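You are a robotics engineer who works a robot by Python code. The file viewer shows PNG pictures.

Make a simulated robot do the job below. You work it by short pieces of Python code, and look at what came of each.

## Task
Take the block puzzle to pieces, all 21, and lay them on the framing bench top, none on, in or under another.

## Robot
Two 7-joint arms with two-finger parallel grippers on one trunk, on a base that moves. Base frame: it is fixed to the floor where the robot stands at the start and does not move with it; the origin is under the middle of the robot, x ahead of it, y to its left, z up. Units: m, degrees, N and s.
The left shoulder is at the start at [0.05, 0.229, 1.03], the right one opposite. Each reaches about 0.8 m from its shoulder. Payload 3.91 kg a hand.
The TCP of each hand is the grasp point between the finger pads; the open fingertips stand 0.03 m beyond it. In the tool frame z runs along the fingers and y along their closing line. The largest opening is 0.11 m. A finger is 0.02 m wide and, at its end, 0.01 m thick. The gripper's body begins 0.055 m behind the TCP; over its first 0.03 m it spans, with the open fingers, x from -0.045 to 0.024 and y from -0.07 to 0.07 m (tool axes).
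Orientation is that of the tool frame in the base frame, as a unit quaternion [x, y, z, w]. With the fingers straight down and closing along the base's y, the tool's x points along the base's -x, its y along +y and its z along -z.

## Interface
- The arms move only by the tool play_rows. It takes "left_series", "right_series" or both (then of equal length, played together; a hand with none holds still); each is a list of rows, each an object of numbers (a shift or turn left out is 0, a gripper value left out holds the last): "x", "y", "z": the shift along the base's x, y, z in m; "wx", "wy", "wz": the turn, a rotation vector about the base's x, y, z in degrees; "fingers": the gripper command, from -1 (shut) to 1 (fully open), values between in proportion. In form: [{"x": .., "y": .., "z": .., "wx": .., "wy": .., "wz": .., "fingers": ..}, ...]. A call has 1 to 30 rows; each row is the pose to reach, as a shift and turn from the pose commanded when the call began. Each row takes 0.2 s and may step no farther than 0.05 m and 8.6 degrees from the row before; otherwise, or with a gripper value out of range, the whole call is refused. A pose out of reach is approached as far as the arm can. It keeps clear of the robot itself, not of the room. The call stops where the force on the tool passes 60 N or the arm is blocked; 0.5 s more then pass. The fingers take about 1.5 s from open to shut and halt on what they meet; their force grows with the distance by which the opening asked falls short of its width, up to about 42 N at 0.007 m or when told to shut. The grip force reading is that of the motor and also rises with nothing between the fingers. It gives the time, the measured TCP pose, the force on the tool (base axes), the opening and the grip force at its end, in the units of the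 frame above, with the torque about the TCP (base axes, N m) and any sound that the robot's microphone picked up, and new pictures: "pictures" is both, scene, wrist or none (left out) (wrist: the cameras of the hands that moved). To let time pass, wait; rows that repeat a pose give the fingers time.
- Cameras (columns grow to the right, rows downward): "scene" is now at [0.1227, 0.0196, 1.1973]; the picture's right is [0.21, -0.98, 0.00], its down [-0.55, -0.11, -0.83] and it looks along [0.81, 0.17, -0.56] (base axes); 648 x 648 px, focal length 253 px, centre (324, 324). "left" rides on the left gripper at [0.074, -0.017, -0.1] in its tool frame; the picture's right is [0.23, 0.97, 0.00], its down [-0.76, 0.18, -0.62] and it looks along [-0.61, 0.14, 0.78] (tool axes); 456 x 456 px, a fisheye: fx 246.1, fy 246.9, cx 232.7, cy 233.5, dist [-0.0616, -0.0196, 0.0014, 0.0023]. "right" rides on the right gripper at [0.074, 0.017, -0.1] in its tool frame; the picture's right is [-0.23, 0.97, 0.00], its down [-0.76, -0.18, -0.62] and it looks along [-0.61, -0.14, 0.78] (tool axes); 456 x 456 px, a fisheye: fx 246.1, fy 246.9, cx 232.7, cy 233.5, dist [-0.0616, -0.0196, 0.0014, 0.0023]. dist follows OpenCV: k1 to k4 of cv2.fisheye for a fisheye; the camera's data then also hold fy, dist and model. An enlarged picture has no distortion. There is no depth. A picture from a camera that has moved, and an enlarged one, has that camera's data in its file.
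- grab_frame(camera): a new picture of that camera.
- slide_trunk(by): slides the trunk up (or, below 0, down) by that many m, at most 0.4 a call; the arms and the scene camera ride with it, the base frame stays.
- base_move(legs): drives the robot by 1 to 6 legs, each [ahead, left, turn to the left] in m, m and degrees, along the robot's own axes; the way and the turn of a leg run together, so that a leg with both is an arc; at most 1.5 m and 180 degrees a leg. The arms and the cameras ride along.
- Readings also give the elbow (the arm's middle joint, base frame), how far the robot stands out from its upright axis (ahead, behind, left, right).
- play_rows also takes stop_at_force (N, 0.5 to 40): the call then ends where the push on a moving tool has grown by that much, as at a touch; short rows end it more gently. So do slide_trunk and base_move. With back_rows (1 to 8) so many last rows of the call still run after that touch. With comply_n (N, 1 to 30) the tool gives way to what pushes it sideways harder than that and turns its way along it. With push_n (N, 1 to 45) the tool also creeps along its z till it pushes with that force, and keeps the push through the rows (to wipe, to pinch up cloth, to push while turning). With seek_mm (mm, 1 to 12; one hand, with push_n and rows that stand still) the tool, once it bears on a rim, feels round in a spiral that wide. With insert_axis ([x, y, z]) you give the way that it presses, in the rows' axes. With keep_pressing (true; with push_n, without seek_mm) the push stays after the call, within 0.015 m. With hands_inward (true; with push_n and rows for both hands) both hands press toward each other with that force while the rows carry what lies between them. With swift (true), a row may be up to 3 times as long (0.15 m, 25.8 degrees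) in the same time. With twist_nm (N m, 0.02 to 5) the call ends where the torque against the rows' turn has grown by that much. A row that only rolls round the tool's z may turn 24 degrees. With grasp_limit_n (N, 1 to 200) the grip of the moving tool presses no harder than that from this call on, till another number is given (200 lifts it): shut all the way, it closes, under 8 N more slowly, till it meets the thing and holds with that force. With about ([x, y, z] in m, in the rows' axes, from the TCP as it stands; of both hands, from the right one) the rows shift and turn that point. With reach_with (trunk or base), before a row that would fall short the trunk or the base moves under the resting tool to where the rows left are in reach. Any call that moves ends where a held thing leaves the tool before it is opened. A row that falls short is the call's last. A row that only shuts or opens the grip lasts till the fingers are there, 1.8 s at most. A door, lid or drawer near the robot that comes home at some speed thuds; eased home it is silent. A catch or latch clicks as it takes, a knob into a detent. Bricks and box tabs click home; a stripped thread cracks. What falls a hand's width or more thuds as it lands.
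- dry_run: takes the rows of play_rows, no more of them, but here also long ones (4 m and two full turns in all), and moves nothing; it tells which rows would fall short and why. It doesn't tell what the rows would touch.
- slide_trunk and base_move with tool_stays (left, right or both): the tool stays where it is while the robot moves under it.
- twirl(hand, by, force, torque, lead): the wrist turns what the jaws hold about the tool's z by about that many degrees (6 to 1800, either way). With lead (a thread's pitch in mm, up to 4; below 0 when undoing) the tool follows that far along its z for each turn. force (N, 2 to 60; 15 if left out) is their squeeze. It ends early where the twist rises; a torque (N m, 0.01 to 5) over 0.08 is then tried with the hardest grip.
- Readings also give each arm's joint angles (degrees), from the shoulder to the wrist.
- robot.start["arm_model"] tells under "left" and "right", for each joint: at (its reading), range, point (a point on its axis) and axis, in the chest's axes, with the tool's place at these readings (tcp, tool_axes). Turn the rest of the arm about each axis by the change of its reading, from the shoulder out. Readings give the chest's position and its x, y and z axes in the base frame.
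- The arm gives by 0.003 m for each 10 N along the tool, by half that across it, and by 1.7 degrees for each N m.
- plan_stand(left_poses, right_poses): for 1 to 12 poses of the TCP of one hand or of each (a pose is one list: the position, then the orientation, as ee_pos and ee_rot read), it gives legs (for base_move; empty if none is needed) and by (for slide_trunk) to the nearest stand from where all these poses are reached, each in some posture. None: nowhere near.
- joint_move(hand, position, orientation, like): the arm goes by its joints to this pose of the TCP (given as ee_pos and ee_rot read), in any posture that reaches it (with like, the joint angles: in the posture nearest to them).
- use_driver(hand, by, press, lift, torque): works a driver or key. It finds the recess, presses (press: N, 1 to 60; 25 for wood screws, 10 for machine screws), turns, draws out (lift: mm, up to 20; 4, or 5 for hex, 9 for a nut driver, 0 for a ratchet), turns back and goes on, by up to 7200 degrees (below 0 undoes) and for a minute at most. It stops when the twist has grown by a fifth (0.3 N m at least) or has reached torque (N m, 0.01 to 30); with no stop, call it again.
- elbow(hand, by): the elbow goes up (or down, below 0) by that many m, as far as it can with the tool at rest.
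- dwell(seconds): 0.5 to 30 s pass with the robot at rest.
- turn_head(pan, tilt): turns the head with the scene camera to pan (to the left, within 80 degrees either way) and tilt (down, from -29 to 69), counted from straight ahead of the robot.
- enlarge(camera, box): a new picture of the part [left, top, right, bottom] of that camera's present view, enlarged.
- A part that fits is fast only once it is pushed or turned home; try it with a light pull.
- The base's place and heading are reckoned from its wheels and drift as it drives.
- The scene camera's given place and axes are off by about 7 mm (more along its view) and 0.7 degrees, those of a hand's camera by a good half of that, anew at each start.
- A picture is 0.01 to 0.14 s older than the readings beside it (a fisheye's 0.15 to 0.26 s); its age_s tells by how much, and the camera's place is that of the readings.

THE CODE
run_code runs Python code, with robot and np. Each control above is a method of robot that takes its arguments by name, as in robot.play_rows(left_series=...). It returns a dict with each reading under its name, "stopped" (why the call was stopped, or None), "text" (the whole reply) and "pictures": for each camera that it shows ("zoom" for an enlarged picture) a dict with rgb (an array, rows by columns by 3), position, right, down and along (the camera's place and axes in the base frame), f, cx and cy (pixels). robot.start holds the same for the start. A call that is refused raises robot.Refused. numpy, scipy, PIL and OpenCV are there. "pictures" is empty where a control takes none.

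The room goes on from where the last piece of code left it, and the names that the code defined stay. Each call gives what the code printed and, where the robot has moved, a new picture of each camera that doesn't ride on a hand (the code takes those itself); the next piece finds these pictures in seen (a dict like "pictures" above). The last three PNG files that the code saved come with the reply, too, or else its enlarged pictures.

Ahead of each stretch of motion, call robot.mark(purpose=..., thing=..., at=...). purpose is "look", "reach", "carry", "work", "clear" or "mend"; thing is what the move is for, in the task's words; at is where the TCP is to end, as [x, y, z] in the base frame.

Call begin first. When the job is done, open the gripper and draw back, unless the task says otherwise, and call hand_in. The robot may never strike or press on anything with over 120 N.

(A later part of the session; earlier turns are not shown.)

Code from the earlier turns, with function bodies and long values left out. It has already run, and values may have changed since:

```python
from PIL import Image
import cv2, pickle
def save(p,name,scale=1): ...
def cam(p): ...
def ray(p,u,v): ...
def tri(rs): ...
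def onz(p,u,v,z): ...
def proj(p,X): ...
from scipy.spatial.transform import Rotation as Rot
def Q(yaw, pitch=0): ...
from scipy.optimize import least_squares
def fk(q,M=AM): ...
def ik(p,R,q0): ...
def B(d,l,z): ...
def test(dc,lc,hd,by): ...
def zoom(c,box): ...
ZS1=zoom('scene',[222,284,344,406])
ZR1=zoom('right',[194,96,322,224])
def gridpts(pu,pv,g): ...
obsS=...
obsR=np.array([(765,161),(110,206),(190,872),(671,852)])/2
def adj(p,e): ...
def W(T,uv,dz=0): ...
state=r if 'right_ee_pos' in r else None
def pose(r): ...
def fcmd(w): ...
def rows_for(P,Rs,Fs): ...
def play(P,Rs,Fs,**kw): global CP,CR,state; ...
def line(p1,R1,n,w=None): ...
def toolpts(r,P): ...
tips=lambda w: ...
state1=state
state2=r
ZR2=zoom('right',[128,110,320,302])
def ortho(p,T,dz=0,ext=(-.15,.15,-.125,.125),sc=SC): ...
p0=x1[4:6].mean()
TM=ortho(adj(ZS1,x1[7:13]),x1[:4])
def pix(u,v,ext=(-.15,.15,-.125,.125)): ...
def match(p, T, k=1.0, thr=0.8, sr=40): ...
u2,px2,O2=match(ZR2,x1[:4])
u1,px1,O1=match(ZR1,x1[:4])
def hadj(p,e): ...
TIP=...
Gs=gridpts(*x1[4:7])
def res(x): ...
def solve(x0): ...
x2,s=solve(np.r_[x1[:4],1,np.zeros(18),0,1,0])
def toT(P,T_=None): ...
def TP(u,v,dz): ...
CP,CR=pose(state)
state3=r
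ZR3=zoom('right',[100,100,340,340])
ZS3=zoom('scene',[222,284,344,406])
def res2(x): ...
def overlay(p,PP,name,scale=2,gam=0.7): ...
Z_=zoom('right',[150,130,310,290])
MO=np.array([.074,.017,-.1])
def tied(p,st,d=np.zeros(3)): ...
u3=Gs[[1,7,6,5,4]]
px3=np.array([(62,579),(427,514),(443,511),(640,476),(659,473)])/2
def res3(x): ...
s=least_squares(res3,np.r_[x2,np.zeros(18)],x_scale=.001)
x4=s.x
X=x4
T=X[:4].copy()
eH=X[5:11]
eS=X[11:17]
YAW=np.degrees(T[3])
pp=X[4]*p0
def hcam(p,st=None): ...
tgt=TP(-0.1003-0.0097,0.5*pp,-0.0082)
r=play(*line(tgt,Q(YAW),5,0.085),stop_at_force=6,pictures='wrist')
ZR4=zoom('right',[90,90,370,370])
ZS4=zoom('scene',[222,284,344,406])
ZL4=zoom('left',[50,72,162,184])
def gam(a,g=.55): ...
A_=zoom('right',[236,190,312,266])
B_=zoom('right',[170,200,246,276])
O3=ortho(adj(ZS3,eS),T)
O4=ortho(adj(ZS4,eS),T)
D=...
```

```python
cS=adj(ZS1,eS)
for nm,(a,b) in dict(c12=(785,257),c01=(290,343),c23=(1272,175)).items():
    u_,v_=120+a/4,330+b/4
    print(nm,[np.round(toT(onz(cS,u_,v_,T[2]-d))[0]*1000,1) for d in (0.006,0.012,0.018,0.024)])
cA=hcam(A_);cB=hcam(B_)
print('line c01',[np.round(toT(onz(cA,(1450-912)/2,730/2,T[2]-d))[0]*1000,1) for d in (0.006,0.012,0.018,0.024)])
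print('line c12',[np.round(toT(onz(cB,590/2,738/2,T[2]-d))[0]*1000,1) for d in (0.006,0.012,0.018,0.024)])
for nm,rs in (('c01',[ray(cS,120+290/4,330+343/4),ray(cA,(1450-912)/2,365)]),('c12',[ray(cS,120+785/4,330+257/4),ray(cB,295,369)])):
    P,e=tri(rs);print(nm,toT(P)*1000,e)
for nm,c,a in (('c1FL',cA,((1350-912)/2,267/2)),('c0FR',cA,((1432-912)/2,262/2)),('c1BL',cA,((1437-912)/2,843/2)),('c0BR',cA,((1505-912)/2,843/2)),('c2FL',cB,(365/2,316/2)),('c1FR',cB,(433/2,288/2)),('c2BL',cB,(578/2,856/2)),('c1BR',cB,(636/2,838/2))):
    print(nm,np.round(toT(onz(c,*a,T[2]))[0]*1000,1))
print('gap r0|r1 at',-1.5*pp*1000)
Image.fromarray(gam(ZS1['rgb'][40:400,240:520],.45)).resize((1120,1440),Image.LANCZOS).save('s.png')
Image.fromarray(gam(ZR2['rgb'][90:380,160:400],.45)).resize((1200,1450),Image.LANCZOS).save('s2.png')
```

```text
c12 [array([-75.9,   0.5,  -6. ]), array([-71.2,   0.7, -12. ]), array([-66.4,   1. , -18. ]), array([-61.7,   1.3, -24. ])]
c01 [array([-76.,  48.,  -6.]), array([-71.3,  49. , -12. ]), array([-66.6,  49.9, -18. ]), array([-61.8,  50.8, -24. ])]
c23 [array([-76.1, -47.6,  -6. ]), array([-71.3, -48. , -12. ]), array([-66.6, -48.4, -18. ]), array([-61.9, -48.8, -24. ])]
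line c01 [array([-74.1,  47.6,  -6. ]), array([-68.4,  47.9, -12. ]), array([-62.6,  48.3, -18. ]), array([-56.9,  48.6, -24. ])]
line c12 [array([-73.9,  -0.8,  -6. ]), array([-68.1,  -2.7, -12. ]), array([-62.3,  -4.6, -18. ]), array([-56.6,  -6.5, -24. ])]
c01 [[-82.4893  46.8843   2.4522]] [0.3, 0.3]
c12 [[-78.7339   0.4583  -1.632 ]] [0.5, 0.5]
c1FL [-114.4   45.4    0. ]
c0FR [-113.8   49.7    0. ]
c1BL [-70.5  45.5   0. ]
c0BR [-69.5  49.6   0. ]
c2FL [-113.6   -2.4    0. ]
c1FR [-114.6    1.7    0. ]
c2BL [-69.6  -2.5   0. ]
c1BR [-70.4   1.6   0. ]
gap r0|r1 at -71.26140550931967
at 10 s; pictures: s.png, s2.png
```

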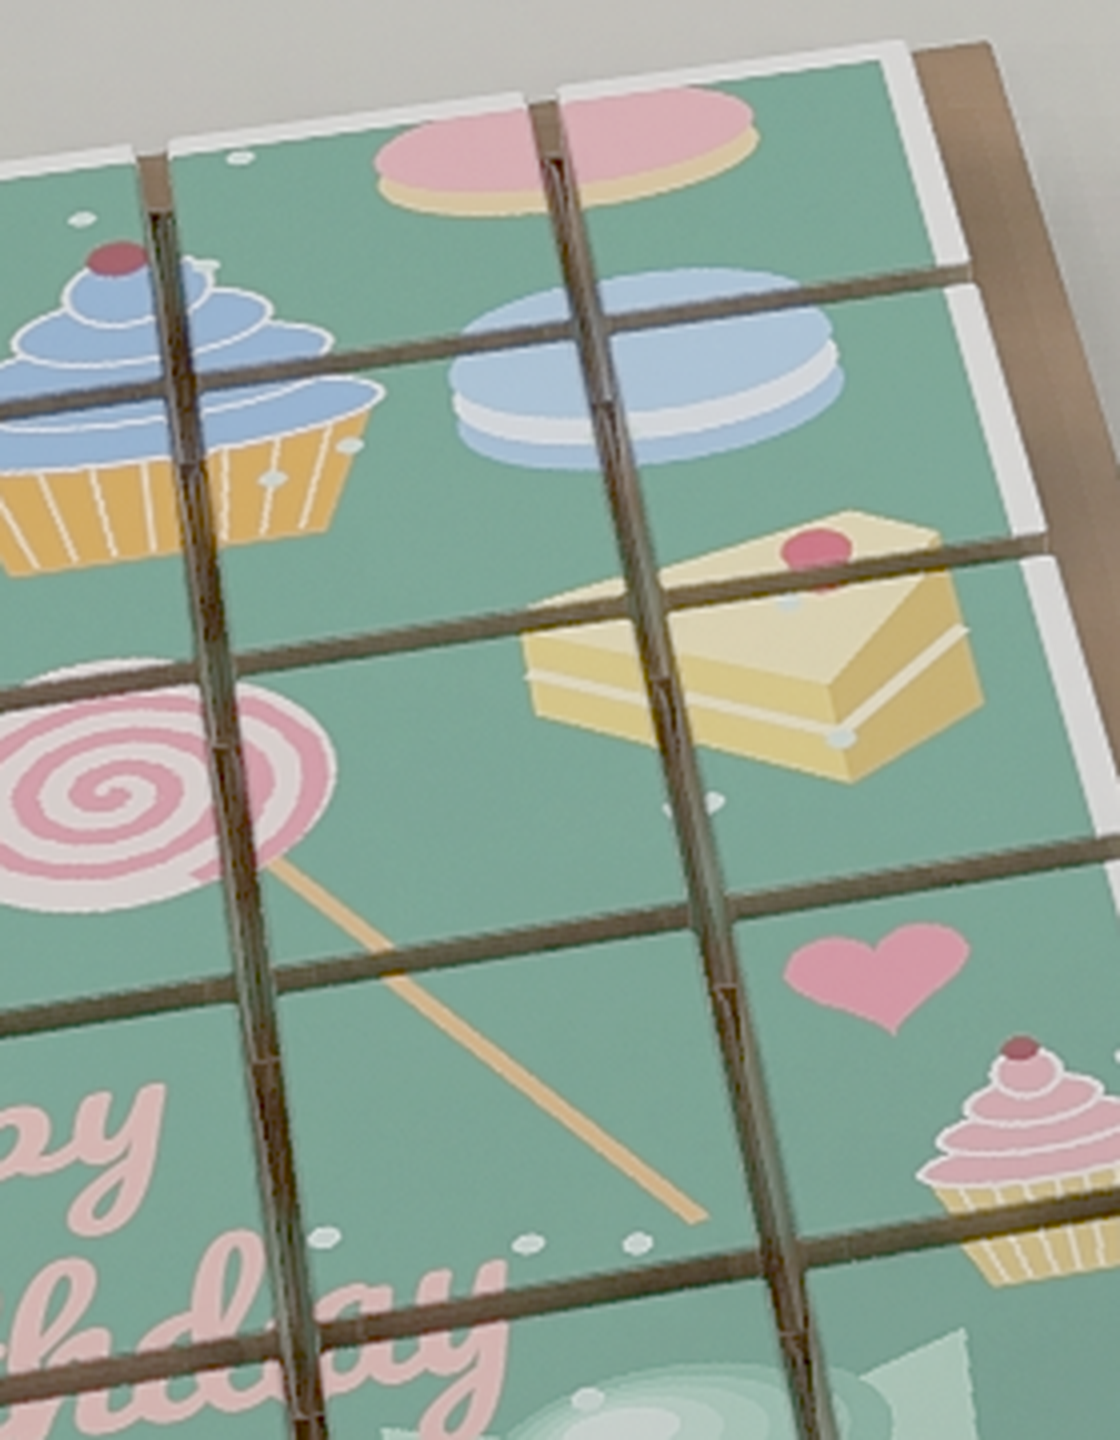

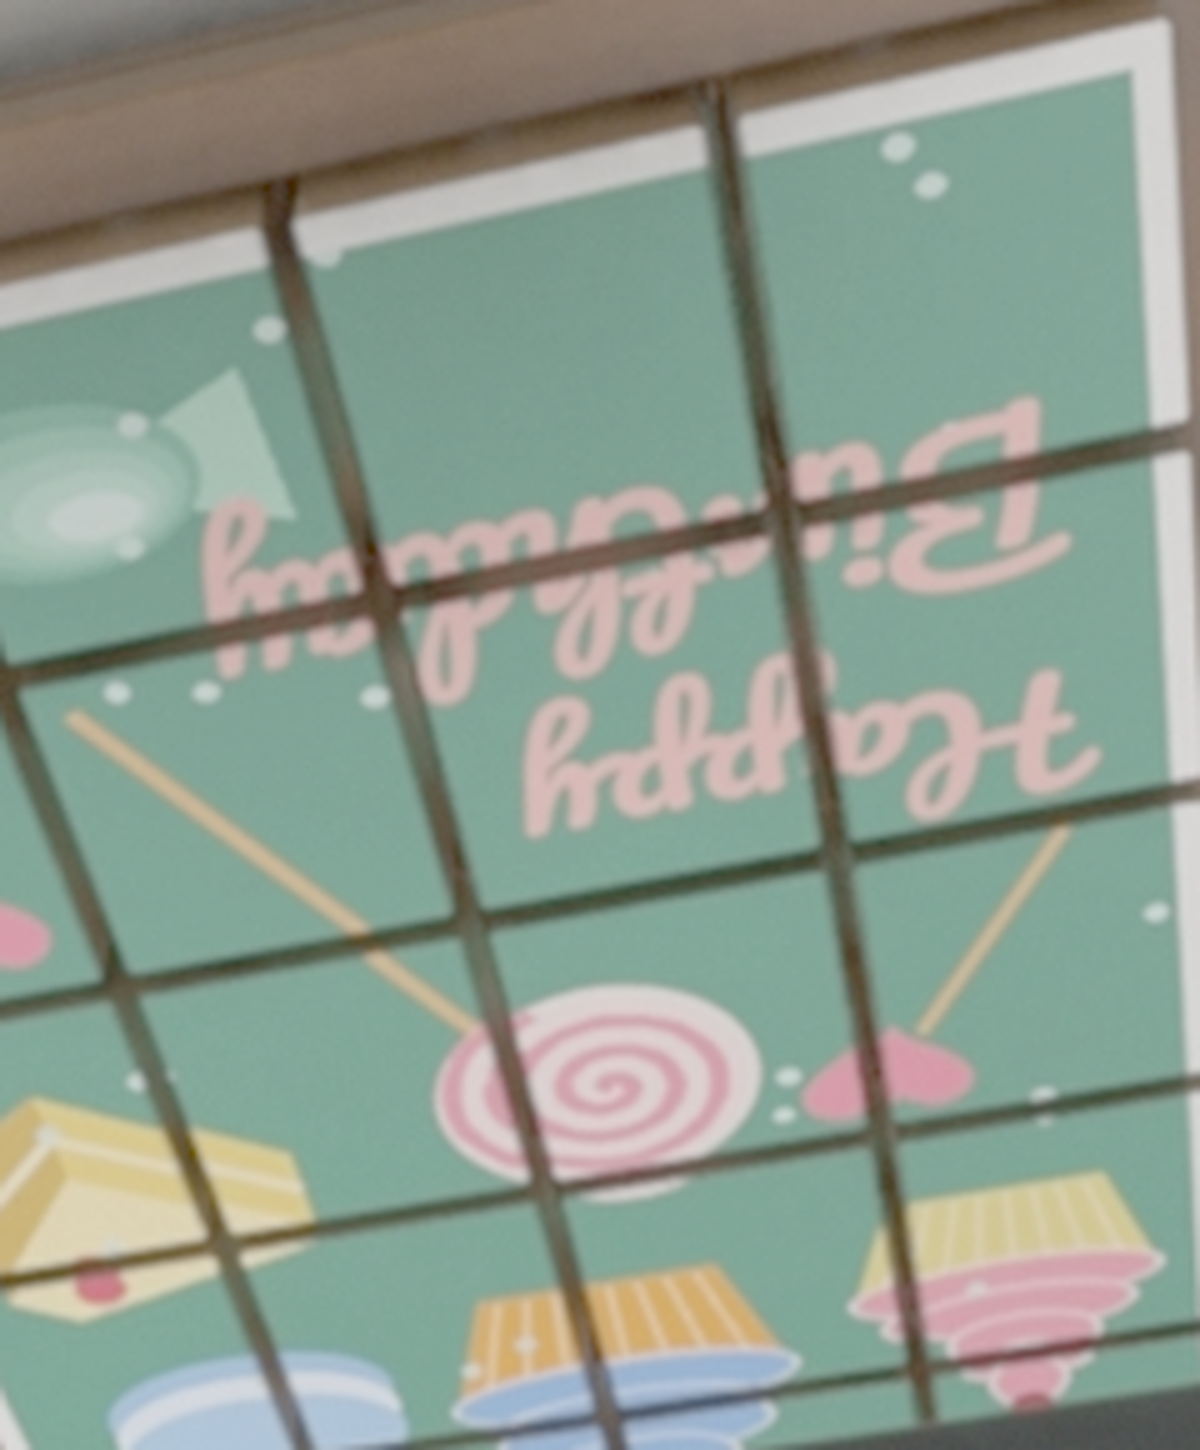

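```python
from scipy.ndimage import map_coordinates,gaussian_filter1d
pp=0.0474;bb=0.0434;K=pp/p0
def cen(r_,c): return np.array([(r_-2)*pp,(1.5-c)*pp])
present={(r_,c) for r_ in range(5) for c in range(4)}
def occluded(cm,st,P):
    # rays from the camera to P against fingers and body, in the tool frame
    m,R_=pose(st);o=R_.inv().apply(cm['position']-m);D=R_.inv().apply(P-cm['position']);w=st['right_width']/2
    occ=np.zeros(len(P),bool)
    for lo,hi in (((-.012,w-.002,-.06),(.012,w+.012,.032)),((-.012,-w-.012,-.06),(.012,-w+.002,.032)),((-.012,w,-.06),(.012,w+.017,.006)),((-.012,-w-.017,-.06),(.012,-w,.006)),((-.05,-.09,-.09),(.0255,.09,-.054))):
        t0=(np.array(lo)-o)/D;t1=(np.array(hi)-o)/D
        a=np.minimum(t0,t1).max(1);b=np.maximum(t0,t1).min(1);occ|=(a<b)&(a<1)&(b>0)
    return occ
def tmcol(uv):
    x,y=pix(uv[0]/K,uv[1]/K);return TM[int(y)-3:int(y)+4,int(x)-3:int(x)+4].reshape(-1,3).astype(float)
SAMP={}
for k in present:
    L=[]
    for n_ in ((1,0),(-1,0),(0,1),(0,-1)):
        n_=np.array(n_,float);t_=np.array([-n_[1],n_[0]])
        for s_ in np.arange(-.018,.0181,.004):
            q=cen(*k)+n_*bb/2+t_*s_
            if np.vstack([tmcol(q-n_*.0016+t_*j) for j in(-.001,0,.001)]).std(0).max()<9: L.append((q,n_,t_))
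    SAMP[k]=L
def edgefit(pics,st=None,d0=np.zeros(3),show=None,blocks=None,ranges=(.004,.002,.0012)):
    st=st or state;cms=[hcam(p,st) for p in pics];d=np.array(d0,float);offs={}
    blocks=blocks or present
    for rng in ranges:
        Tn=T.copy();Tn[:3]=T[:3]+np.r_[W(np.r_[0,0,0,T[3]],d[:2])[0,:2],d[2]];obs=[]
        for ci,cm in enumerate(cms):
            im=cm['rgb'].astype(float)
            for k in blocks:
                for q,n_,t_ in SAMP[k]:
                    q=q+offs.get(k,0)
                    ends=W(Tn,[q-n_*(rng+.001),q+n_*(rng+.001)]);e2=proj(cm,ends)
                    if ((ends-cm['position'])@cm['along']).min()<.02 or e2.min()<4 or e2.max()>451 or occluded(cm,st,ends).any():continue
                    ss=np.arange(-rng-.0008,rng+.0008,.0001)
                    pr=0
                    for j in(-.001,0,.001):
                        xy=proj(cm,W(Tn,q+t_*j+np.outer(ss,n_)))-.5
                        pr=pr+np.stack([map_coordinates(im[...,c],[xy[:,1],xy[:,0]],order=1) for c in range(3)],1)/3
                    sc_=gaussian_filter1d(pr[:,1]+pr[:,2]+.3*pr[:,0],2,order=1)[8:-8]*-1
                    i=sc_.argmax()
                    if sc_[i]<1.2 or i in(0,len(sc_)-1):continue
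                    obs.append((ci,k,q-offs.get(k,0),n_,proj(cm,W(Tn,q+n_*ss[8+i]))[0]))
        ks=sorted({o[1] for o in obs});rays=[ray(cms[o[0]],*o[4]) for o in obs]
        O_=np.array([a for a,b in rays]);D_=np.array([b for a,b in rays]);Qs=np.array([o[2] for o in obs]);Ns=np.array([o[3] for o in obs]);ki=np.array([ks.index(o[1]) for o in obs])
        def f(x):
            P=toT(O_+D_*((T[2]+x[2]-O_[:,2])/D_[:,2])[:,None])[:,:2]-x[:2]
            P=P-x[3]*np.stack([-(P[:,1]-Qs[:,1].mean()),P[:,0]-Qs[:,0].mean()],1)
            o=x[5:].reshape(-1,2)
            return np.r_[(((P-Qs-o[ki])*Ns).sum(1)-x[4])/.0002,x[5:]/(.0003 if rng<.003 else .00003),x[2]/.003,x[3]/.004,x[4]/.00015]
        s=least_squares(f,np.r_[d,0,0,np.zeros(2*len(ks))],loss='soft_l1',x_scale=.001);d=s.x[:3]
        offs={k:s.x[5+2*i:7+2*i] for i,k in enumerate(ks)}
    cnt={k:int((ki==i).sum()) for i,k in enumerate(ks)}
    tcp=toT(pose(st)[0])[0]-d
    print('n',len(obs),'tray seen at mm',np.round(d*1000,2),'rot',round(np.degrees(s.x[3]),2),'grow',round(s.x[4]*1000,2),'med res',round(np.median(np.abs(s.fun[:len(obs)]))*.2,2),'TCP in tray',np.round(tcp*1000,1))
    print({k:(cnt[k],list(np.round(v*1000,1))) for k,v in offs.items() if cnt[k]>5})
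    if show:
        ims=[]
        for ci,cm in enumerate(cms):
            im=cv2.resize(gam(cm['rgb'],.7),None,fx=2,fy=2,interpolation=cv2.INTER_CUBIC)
            for o,rs in zip(obs,s.fun):
                if o[0]==ci: cv2.circle(im,tuple(int(a*2) for a in o[4]),2,(255,255,0) if abs(rs)<2 else (255,0,0),-1)
            ims.append(im)
        Image.fromarray(np.hstack(ims)).save(show)
    return tcp,d,offs
np.set_printoptions(legacy='1.25')
Z5=zoom('right',[85,160,245,320]);Z6=zoom('right',[190,140,350,300])
tcp,d,offs=edgefit([Z5,Z6],show='e.png')
_=edgefit([ZR3,Z_],state3);_=edgefit([ZR2],state2);_=edgefit([ZR1],state1)
```

```text
n 83 tray seen at mm [1.   0.2  2.08] rot -0.02 grow 0.06 med res 0.04 TCP in tray [-126.1   23.5   21. ]
{(0, 0): (11, [0.3, -0.0]), (0, 1): (41, [-0.4, 0.1]), (0, 2): (18, [0.4, -0.1]), (0, 3): (13, [-0.3, 0.1])}
n 105 tray seen at mm [-0.73 -0.29  0.18] rot 0.08 grow 0.04 med res 0.04 TCP in tray [-131.3   24.4   22.5]
{(0, 0): (24, [0.0, -0.0]), (0, 1): (52, [-0.0, 0.1]), (0, 2): (20, [-0.0, -0.1]), (0, 3): (9, [-0.0, 0.1])}
n 374 tray seen at mm [-0.91 -0.08  1.84] rot 0.11 grow 0.18 med res 0.05 TCP in tray [-125.6   24.7  153.3]
{(0, 0): (29, [0.1, 0.1]), (0, 1): (28, [0.0, 0.2]), (0, 2): (29, [0.0, 0.0]), (0, 3): (31, [-0.1, 0.0]), (1, 0): (12, [0.1, -0.1]), (1, 1): (23, [0.1, 0.1]), (1, 2): (29, [0.0, 0.1]), (1, 3): (19, [-0.0, -0.1]), (2, 0): (30, [0.1, -0.1]), (2, 1): (25, [0.0, 0.1]), (2, 2): (25, [0.0, -0.0]), (2, 3): (19, [-0.0, -0.1]), (3, 0): (21, [0.1, -0.1]), (3, 1): (16, [-0.1, 0.1]), (3, 2): (17, [-0.2, -0.1]), (3, 3): (21, [-0.3, -0.1])}
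n 563 tray seen at mm [-0.08  0.19  1.14] rot 0.02 grow 0.17 med res 0.09 TCP in tray [-117.4  -42.6  349.1]
{(0, 0): (31, [0.1, 0.1]), (0, 1): (28, [0.0, 0.2]), (0, 2): (29, [0.0, 0.2]), (0, 3): (32, [-0.1, 0.2]), (1, 0): (22, [0.0, 0.0]), (1, 1): (23, [-0.0, 0.1]), (1, 2): (29, [0.0, 0.0]), (1, 3): (32, [-0.0, 0.1]), (2, 0): (31, [0.1, -0.0]), (2, 1): (25, [0.1, -0.0]), (2, 2): (25, [0.1, -0.1]), (2, 3): (28, [-0.0, 0.0]), (3, 0): (27, [0.1, -0.1]), (3, 1): (19, [-0.0, 0.0]), (3, 2): (22, [-0.0, -0.1]), (3, 3): (32, [-0.0, -0.0]), (4, 0): (33, [-0.1, -0.1]), (4, 1): (31, [-0.1, -0.1]), (4, 2): (30, [-0.0, -0.1]), (4, 3): (34, [-0.1, -0.1])}
at 10 s; pictures: e.png
```

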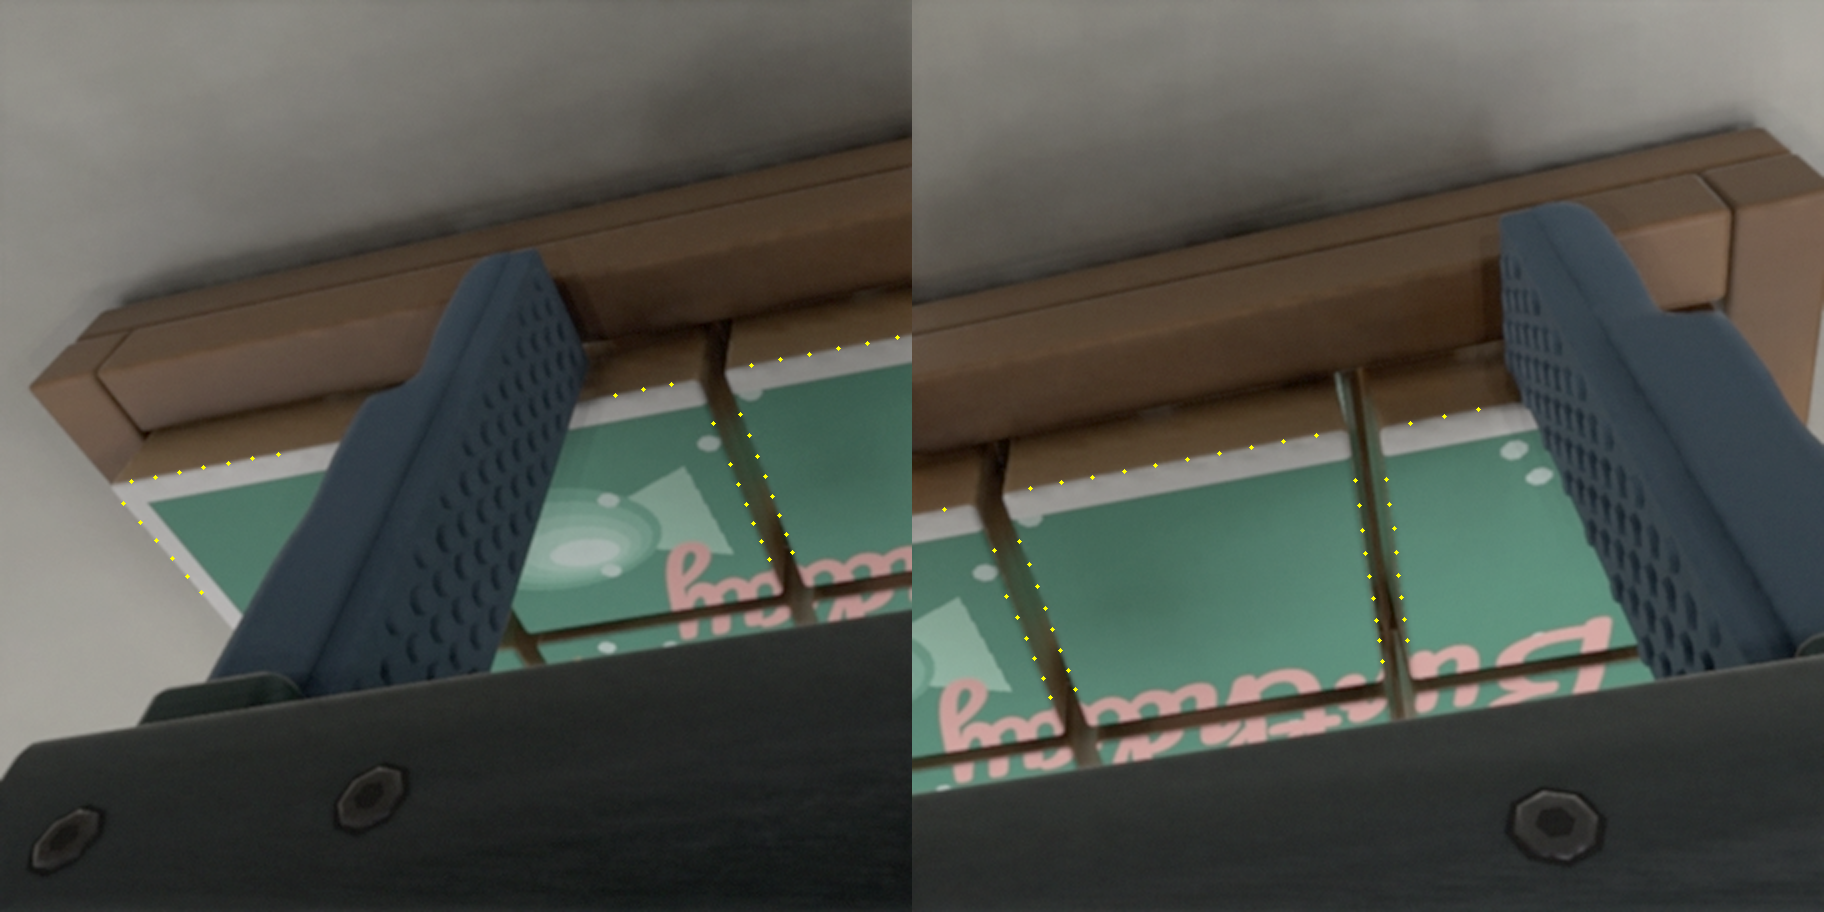

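```python
def S(t):
    t=np.clip(t,0,1);return 3*t*t-2*t**3
def S2(t,a=.3):   # trapezoid speed
    t=np.clip(t,0,1);v=1/(1-a)
    return np.where(t<a,v*t*t/(2*a),np.where(t>1-a,1-v*(1-t)**2/(2*a),v*(t-a/2)))
def arc(p1,R1,ztop,nu,h0,nh,nd,d0,w=None,w0=None,wrow=0):
    # rise over nu rows; travel and turn from row h0 over nh rows; sink from row d0 over nd rows
    n=int(np.ceil(max(h0+nh,d0+nd,nu)-1e-9));t=np.arange(1,n+1)
    h=S2((t-h0)/nh);z=CP[2]+(ztop-CP[2])*S(t/nu)-(ztop-p1[2])*S((t-d0)/nd)
    P=[np.r_[CP[:2]+(p1[:2]-CP[:2])*a,b] for a,b in zip(h,z)]
    rv=(R1*CR.inv()).as_rotvec()
    return P,[Rot.from_rotvec(rv*a)*CR for a in h],[(w if i>=wrow else w0) for i in range(n)]
def rot2(v): return W(np.r_[0,0,0,T[3]],v[:2])[0]+[0,0,v[2]]
OFF=np.zeros(3)   # commanded pose minus true pose, in the tray frame
def setoff(tcp):
    global OFF
    OFF=toT(CP)[0]-tcp;print('OFF',np.round(OFF*1000,2))
def cmd(t): return T[:3]+rot2(np.array(t)+OFF)
setoff(tcp+[.00035,0,0])
def pinch(k,phi,a,off=(0,0),depth=.0095,cl=.0013):
    # block k with its front and left faces free; the right finger overlaps its front right corner by a
    c=cen(*k)+off;f=np.radians(phi);e=np.array([np.cos(f),-np.sin(f)]);d=np.array([np.sin(f),np.cos(f)])
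    P=c+[-bb/2,-bb/2]
    y=min(bb,(bb*np.sin(f)+AFIN)/np.cos(f));wid=(np.array([y,bb]))@d
    return np.r_[P+d*wid/2+e*(a-.010),.03-depth],wid
AFIN=.0025
t_,wid=pinch((0,0),45,-.003,(.0007,0));print(t_,wid)
tgt=cmd(t_)
A=arc(tgt,Q(YAW-45),T[2]+.03+.007,2.5,1.2,7,3,7,w=wid+.0026,w0=.085,wrow=2)
for p,R_ in zip(A[0],A[1]): print(np.round(toT(p)[0]*1000,1),round(np.degrees((R_*CR.inv()).as_rotvec()[2]),1))
print(robot.dry_run(right_series=rows_for(*A))['text'])
```

```text
OFF [0.65 0.2  2.08]
[-0.1033  0.0803  0.0205] 0.061376868606992326
[-125.1   23.7   28. ] 0.0
[-124.4   25.4   35.6] -1.4
[-121.5   32.6   37. ] -7.1
[-117.1   44.    37. ] -16.1
[-112.5   55.6   37. ] -25.3
[-107.9   67.2   37. ] -34.5
[-104.2   76.5   37. ] -41.9
[-102.7   80.4   33.3] -44.9
[-102.6   80.5   26.3] -45.0
[-102.6   80.5   22.6] -45.0
every row is in reach
at 10 s; pictures: scene
```

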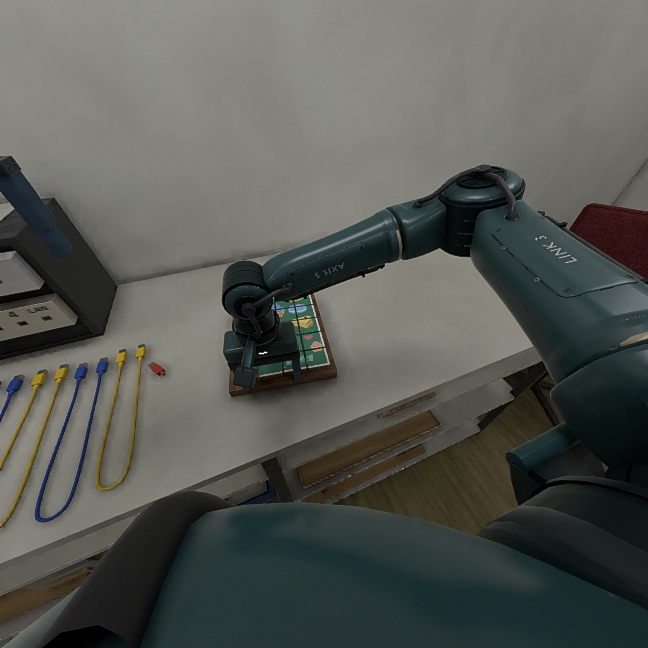

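```python
A=arc(tgt,Q(YAW-45),T[2]+.03+.010,2.5,1.2,8,3,8,w=wid+.0026,w0=.085,wrow=2)
A[0][0]=A[0][0]+rot2(np.array([-.0025,0,-.003]));A[0][1]=A[0][1]+rot2(np.array([-.002,0,0]))
robot.mark(purpose='reach',thing='puzzle block, front left corner',at=list(map(float,cmd(pinch((0,0),45,.0025,(.0007,0))[0]))))
r=play(*A)
def look(show='e.png',d0=None):
    Za=zoom('right',[110,150,260,300]);Zb=zoom('right',[200,130,350,280])
    d0=toT(pose(state)[0])[0]-(toT(CP)[0]-OFF) if d0 is None else d0
    return edgefit([Za,Zb],show=show,d0=d0)
tcp,d,offs=look()
print('wanted',t_*1000)
```

```text
t 12.7 pos [0.7175 0.2293 0.8758] err mm [ 0.5  1.2 -1. ] rot [0.19 0.17 0.17] F [-0.6, 0.5, -0.4] w 0.0637 g 0.0
n 69 tray seen at mm [1.19 0.86 0.23] rot 0.12 grow 0.03 med res 0.03 TCP in tray [-103.2   80.8   21.4]
{(0, 0): (50, [0.4, 0.2]), (0, 1): (17, [0.0, -0.2])}
wanted [-103.2924   80.2924   20.5   ]
at 13 s; pictures: scene, e.png
```

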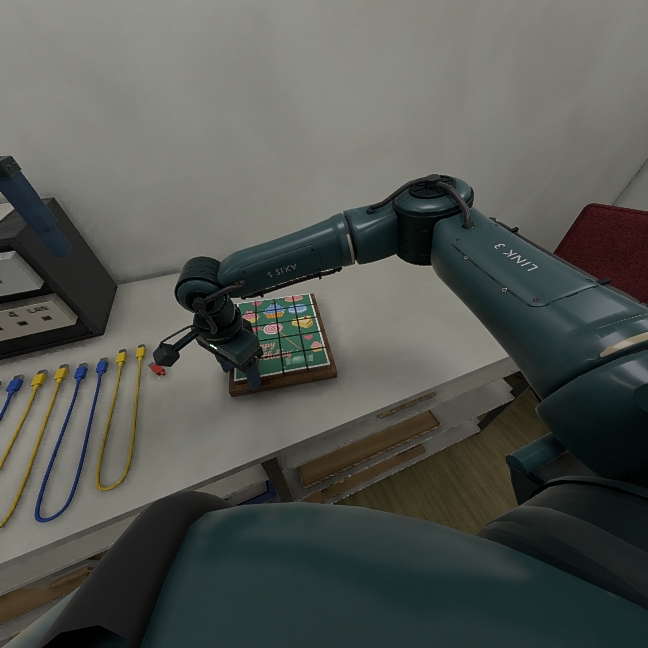

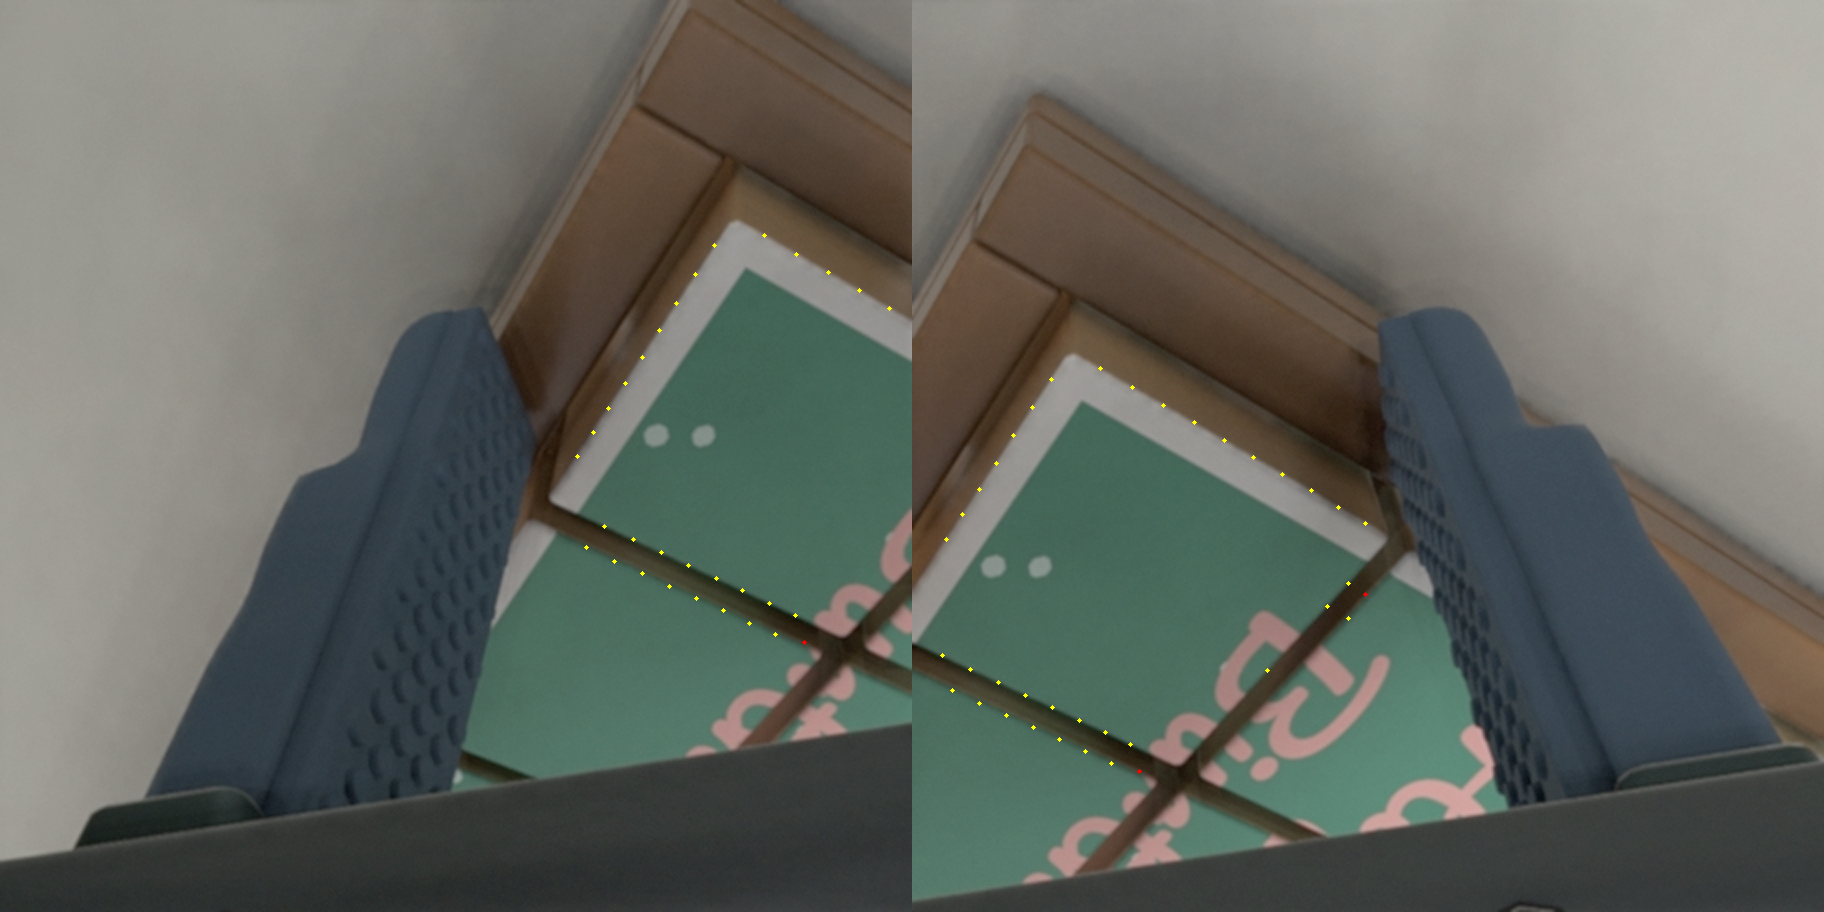

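```python
setoff(tcp)
t_,wid=pinch((0,0),45,.0025,offs[(0,0)])
r=play(*line(cmd(t_),Q(YAW-45),2,None))
tcp,d,offs=look()
print('wanted',t_*1000)
```

```text
OFF [ 0.57 -0.3   1.21]
t 13.6 pos [0.7204 0.2232 0.8758] err mm [-0.3 -0.9 -0.1] rot [0.19 0.17 0.17] F [-0.7, 0.2, 0.2] w 0.0637 g 0.0
n 73 tray seen at mm [ 0.31 -0.87  1.35] rot -0.01 grow 0.09 med res 0.04 TCP in tray [-99.8  76.3  20.2]
{(0, 0): (49, [0.4, 0.2]), (0, 1): (17, [0.0, 0.1])}
wanted [-99.737   76.5803  20.5   ]
at 14 s; pictures: scene, e.png
```

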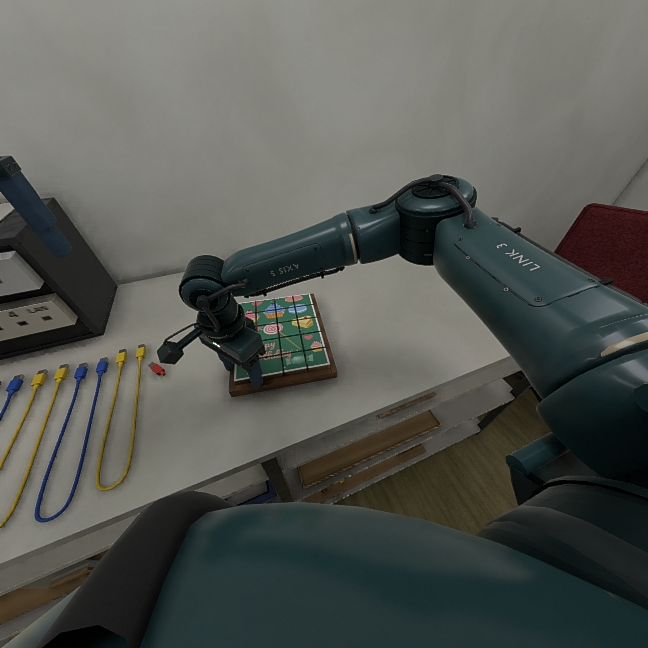

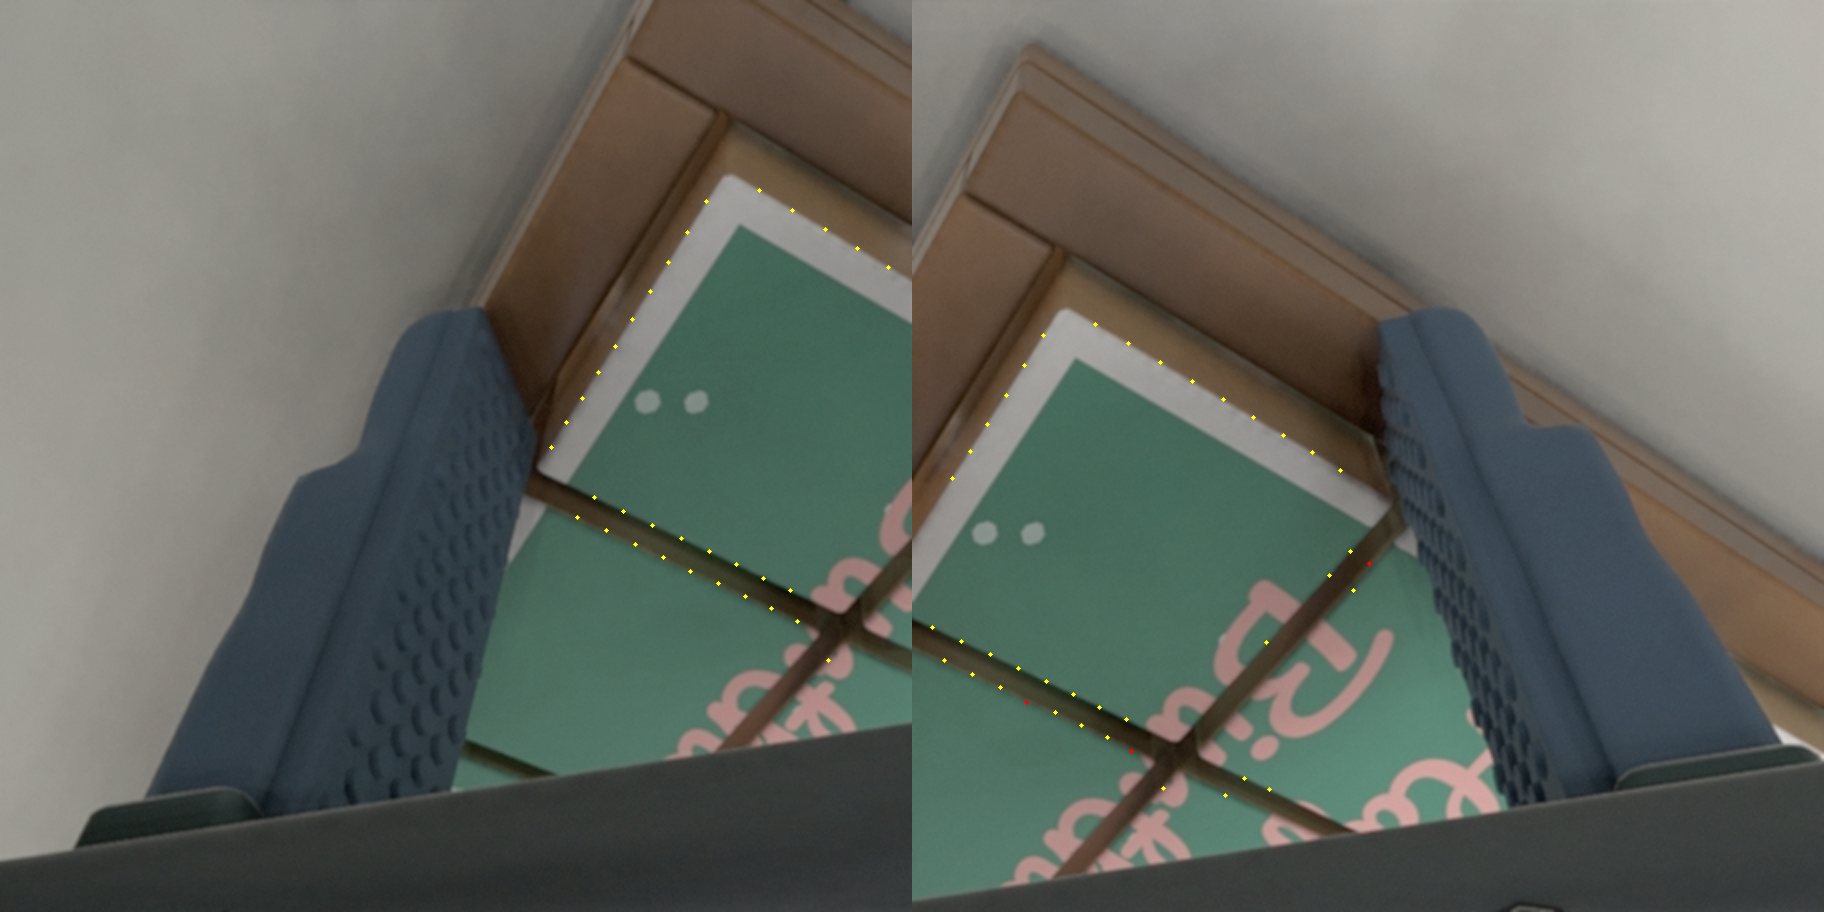

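```python
r=play([CP],[CR],[0.0],grasp_limit_n=8)
tcp,d,offs=look()
```

```text
t 14.1 pos [0.7204 0.2232 0.8759] err mm [-0.3 -0.9 -0. ] rot [0.19 0.17 0.17] F [-0.2, -0.3, 1.4] w 0.0611 g 10.7
n 72 tray seen at mm [ 0.06 -0.92  1.59] rot 0.17 grow 0.01 med res 0.04 TCP in tray [-99.6  76.3  20.1]
{(0, 0): (48, [0.2, 0.1]), (0, 1): (17, [0.0, -0.2])}
at 14 s; pictures: scene, e.png
```

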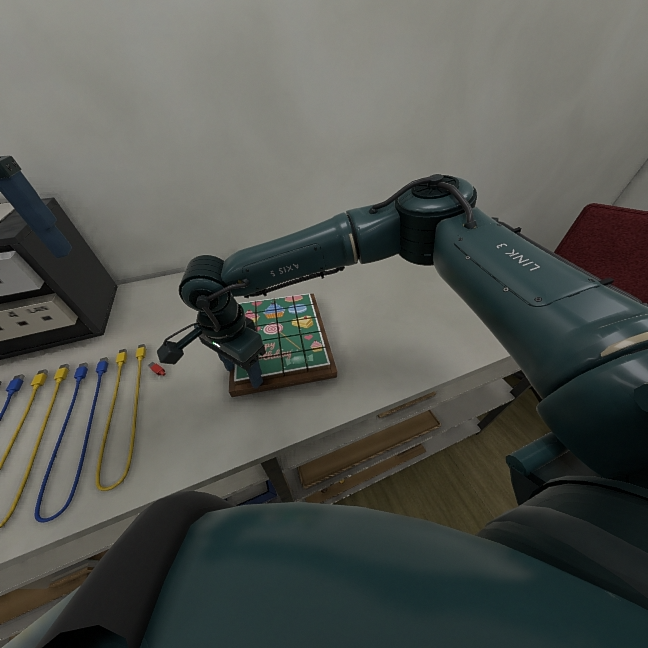

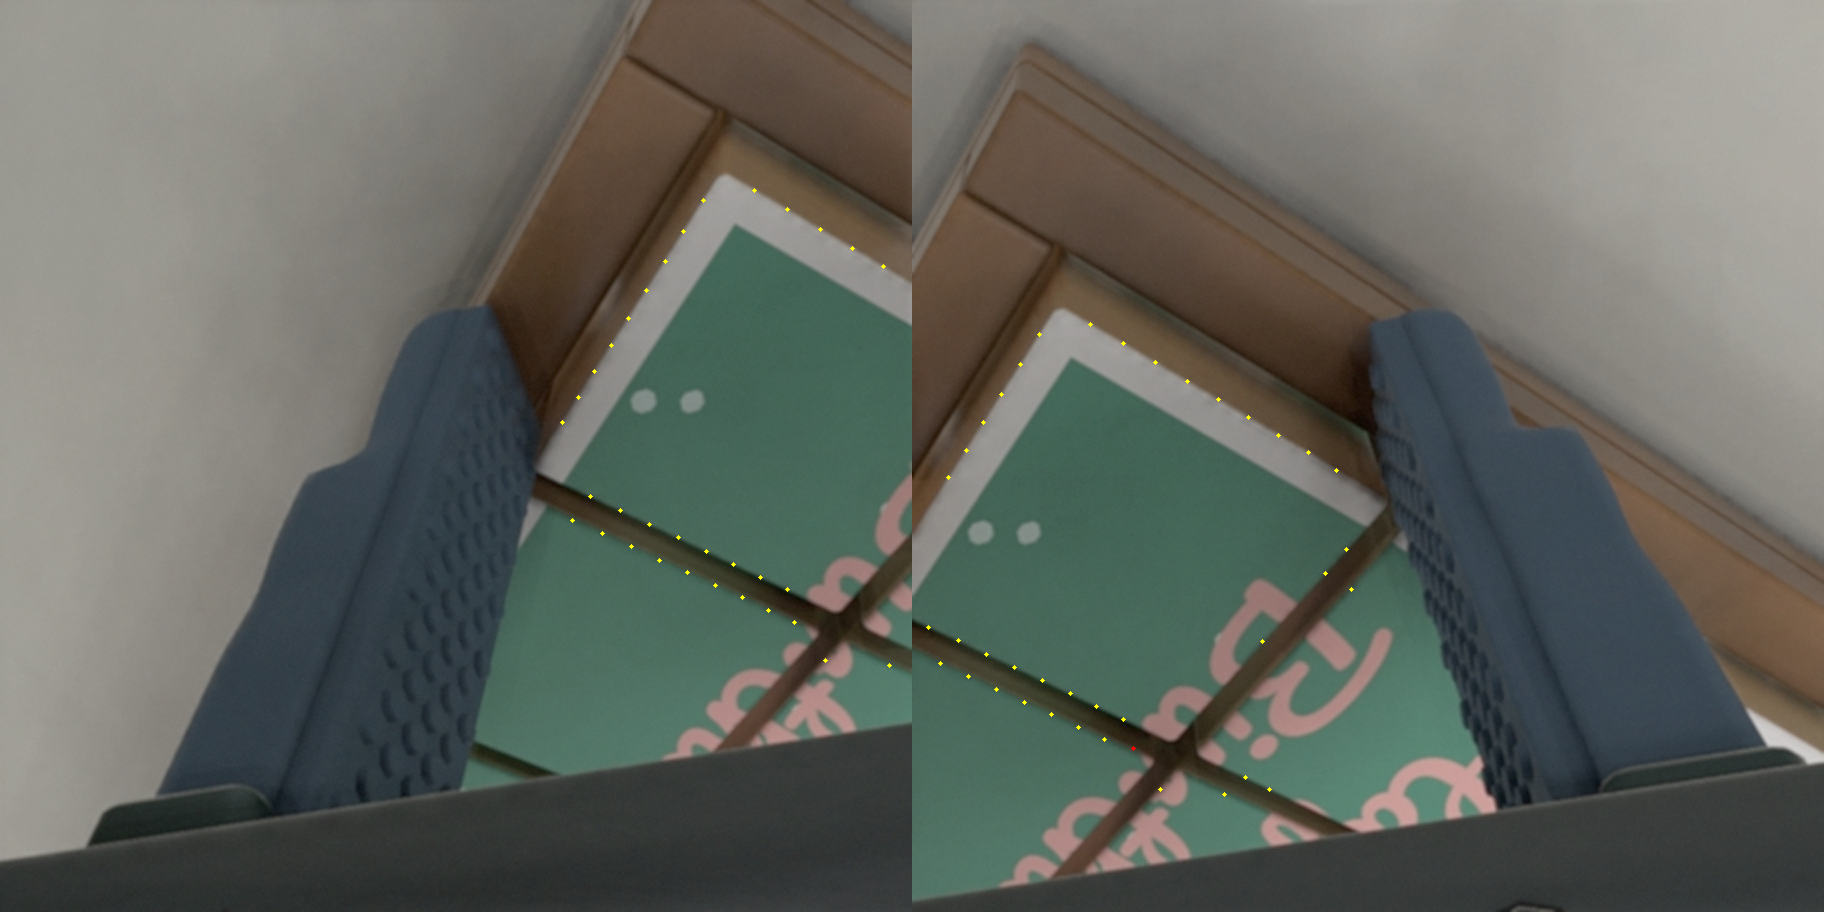

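```python
robot.mark(purpose='carry',thing='puzzle block, front left corner',at=list(map(float,B(.06,-.46,.868))))
P=[CP+[0,0,z] for z in (.003,.009,.018,.029,.037,.040)]
r=play(P,[CR]*6,[None]*6)
ZS5=zoom('scene',[215,310,323,418]);save(ZS5,'zs.png',1.5)
ZR5=zoom('right',[140,130,320,310]);Image.fromarray(gam(ZR5['rgb'],.7)).resize((912,912),Image.LANCZOS).save('zr.png')
```

```text
t 15.6 pos [0.7215 0.2232 0.9149] err mm [ 0.8 -0.9 -1. ] rot [0.19 0.17 0.17] F [1.1, -0.5, -0.1] w 0.061 g 10.6
at 16 s; pictures: scene, zs.png, zr.png
```

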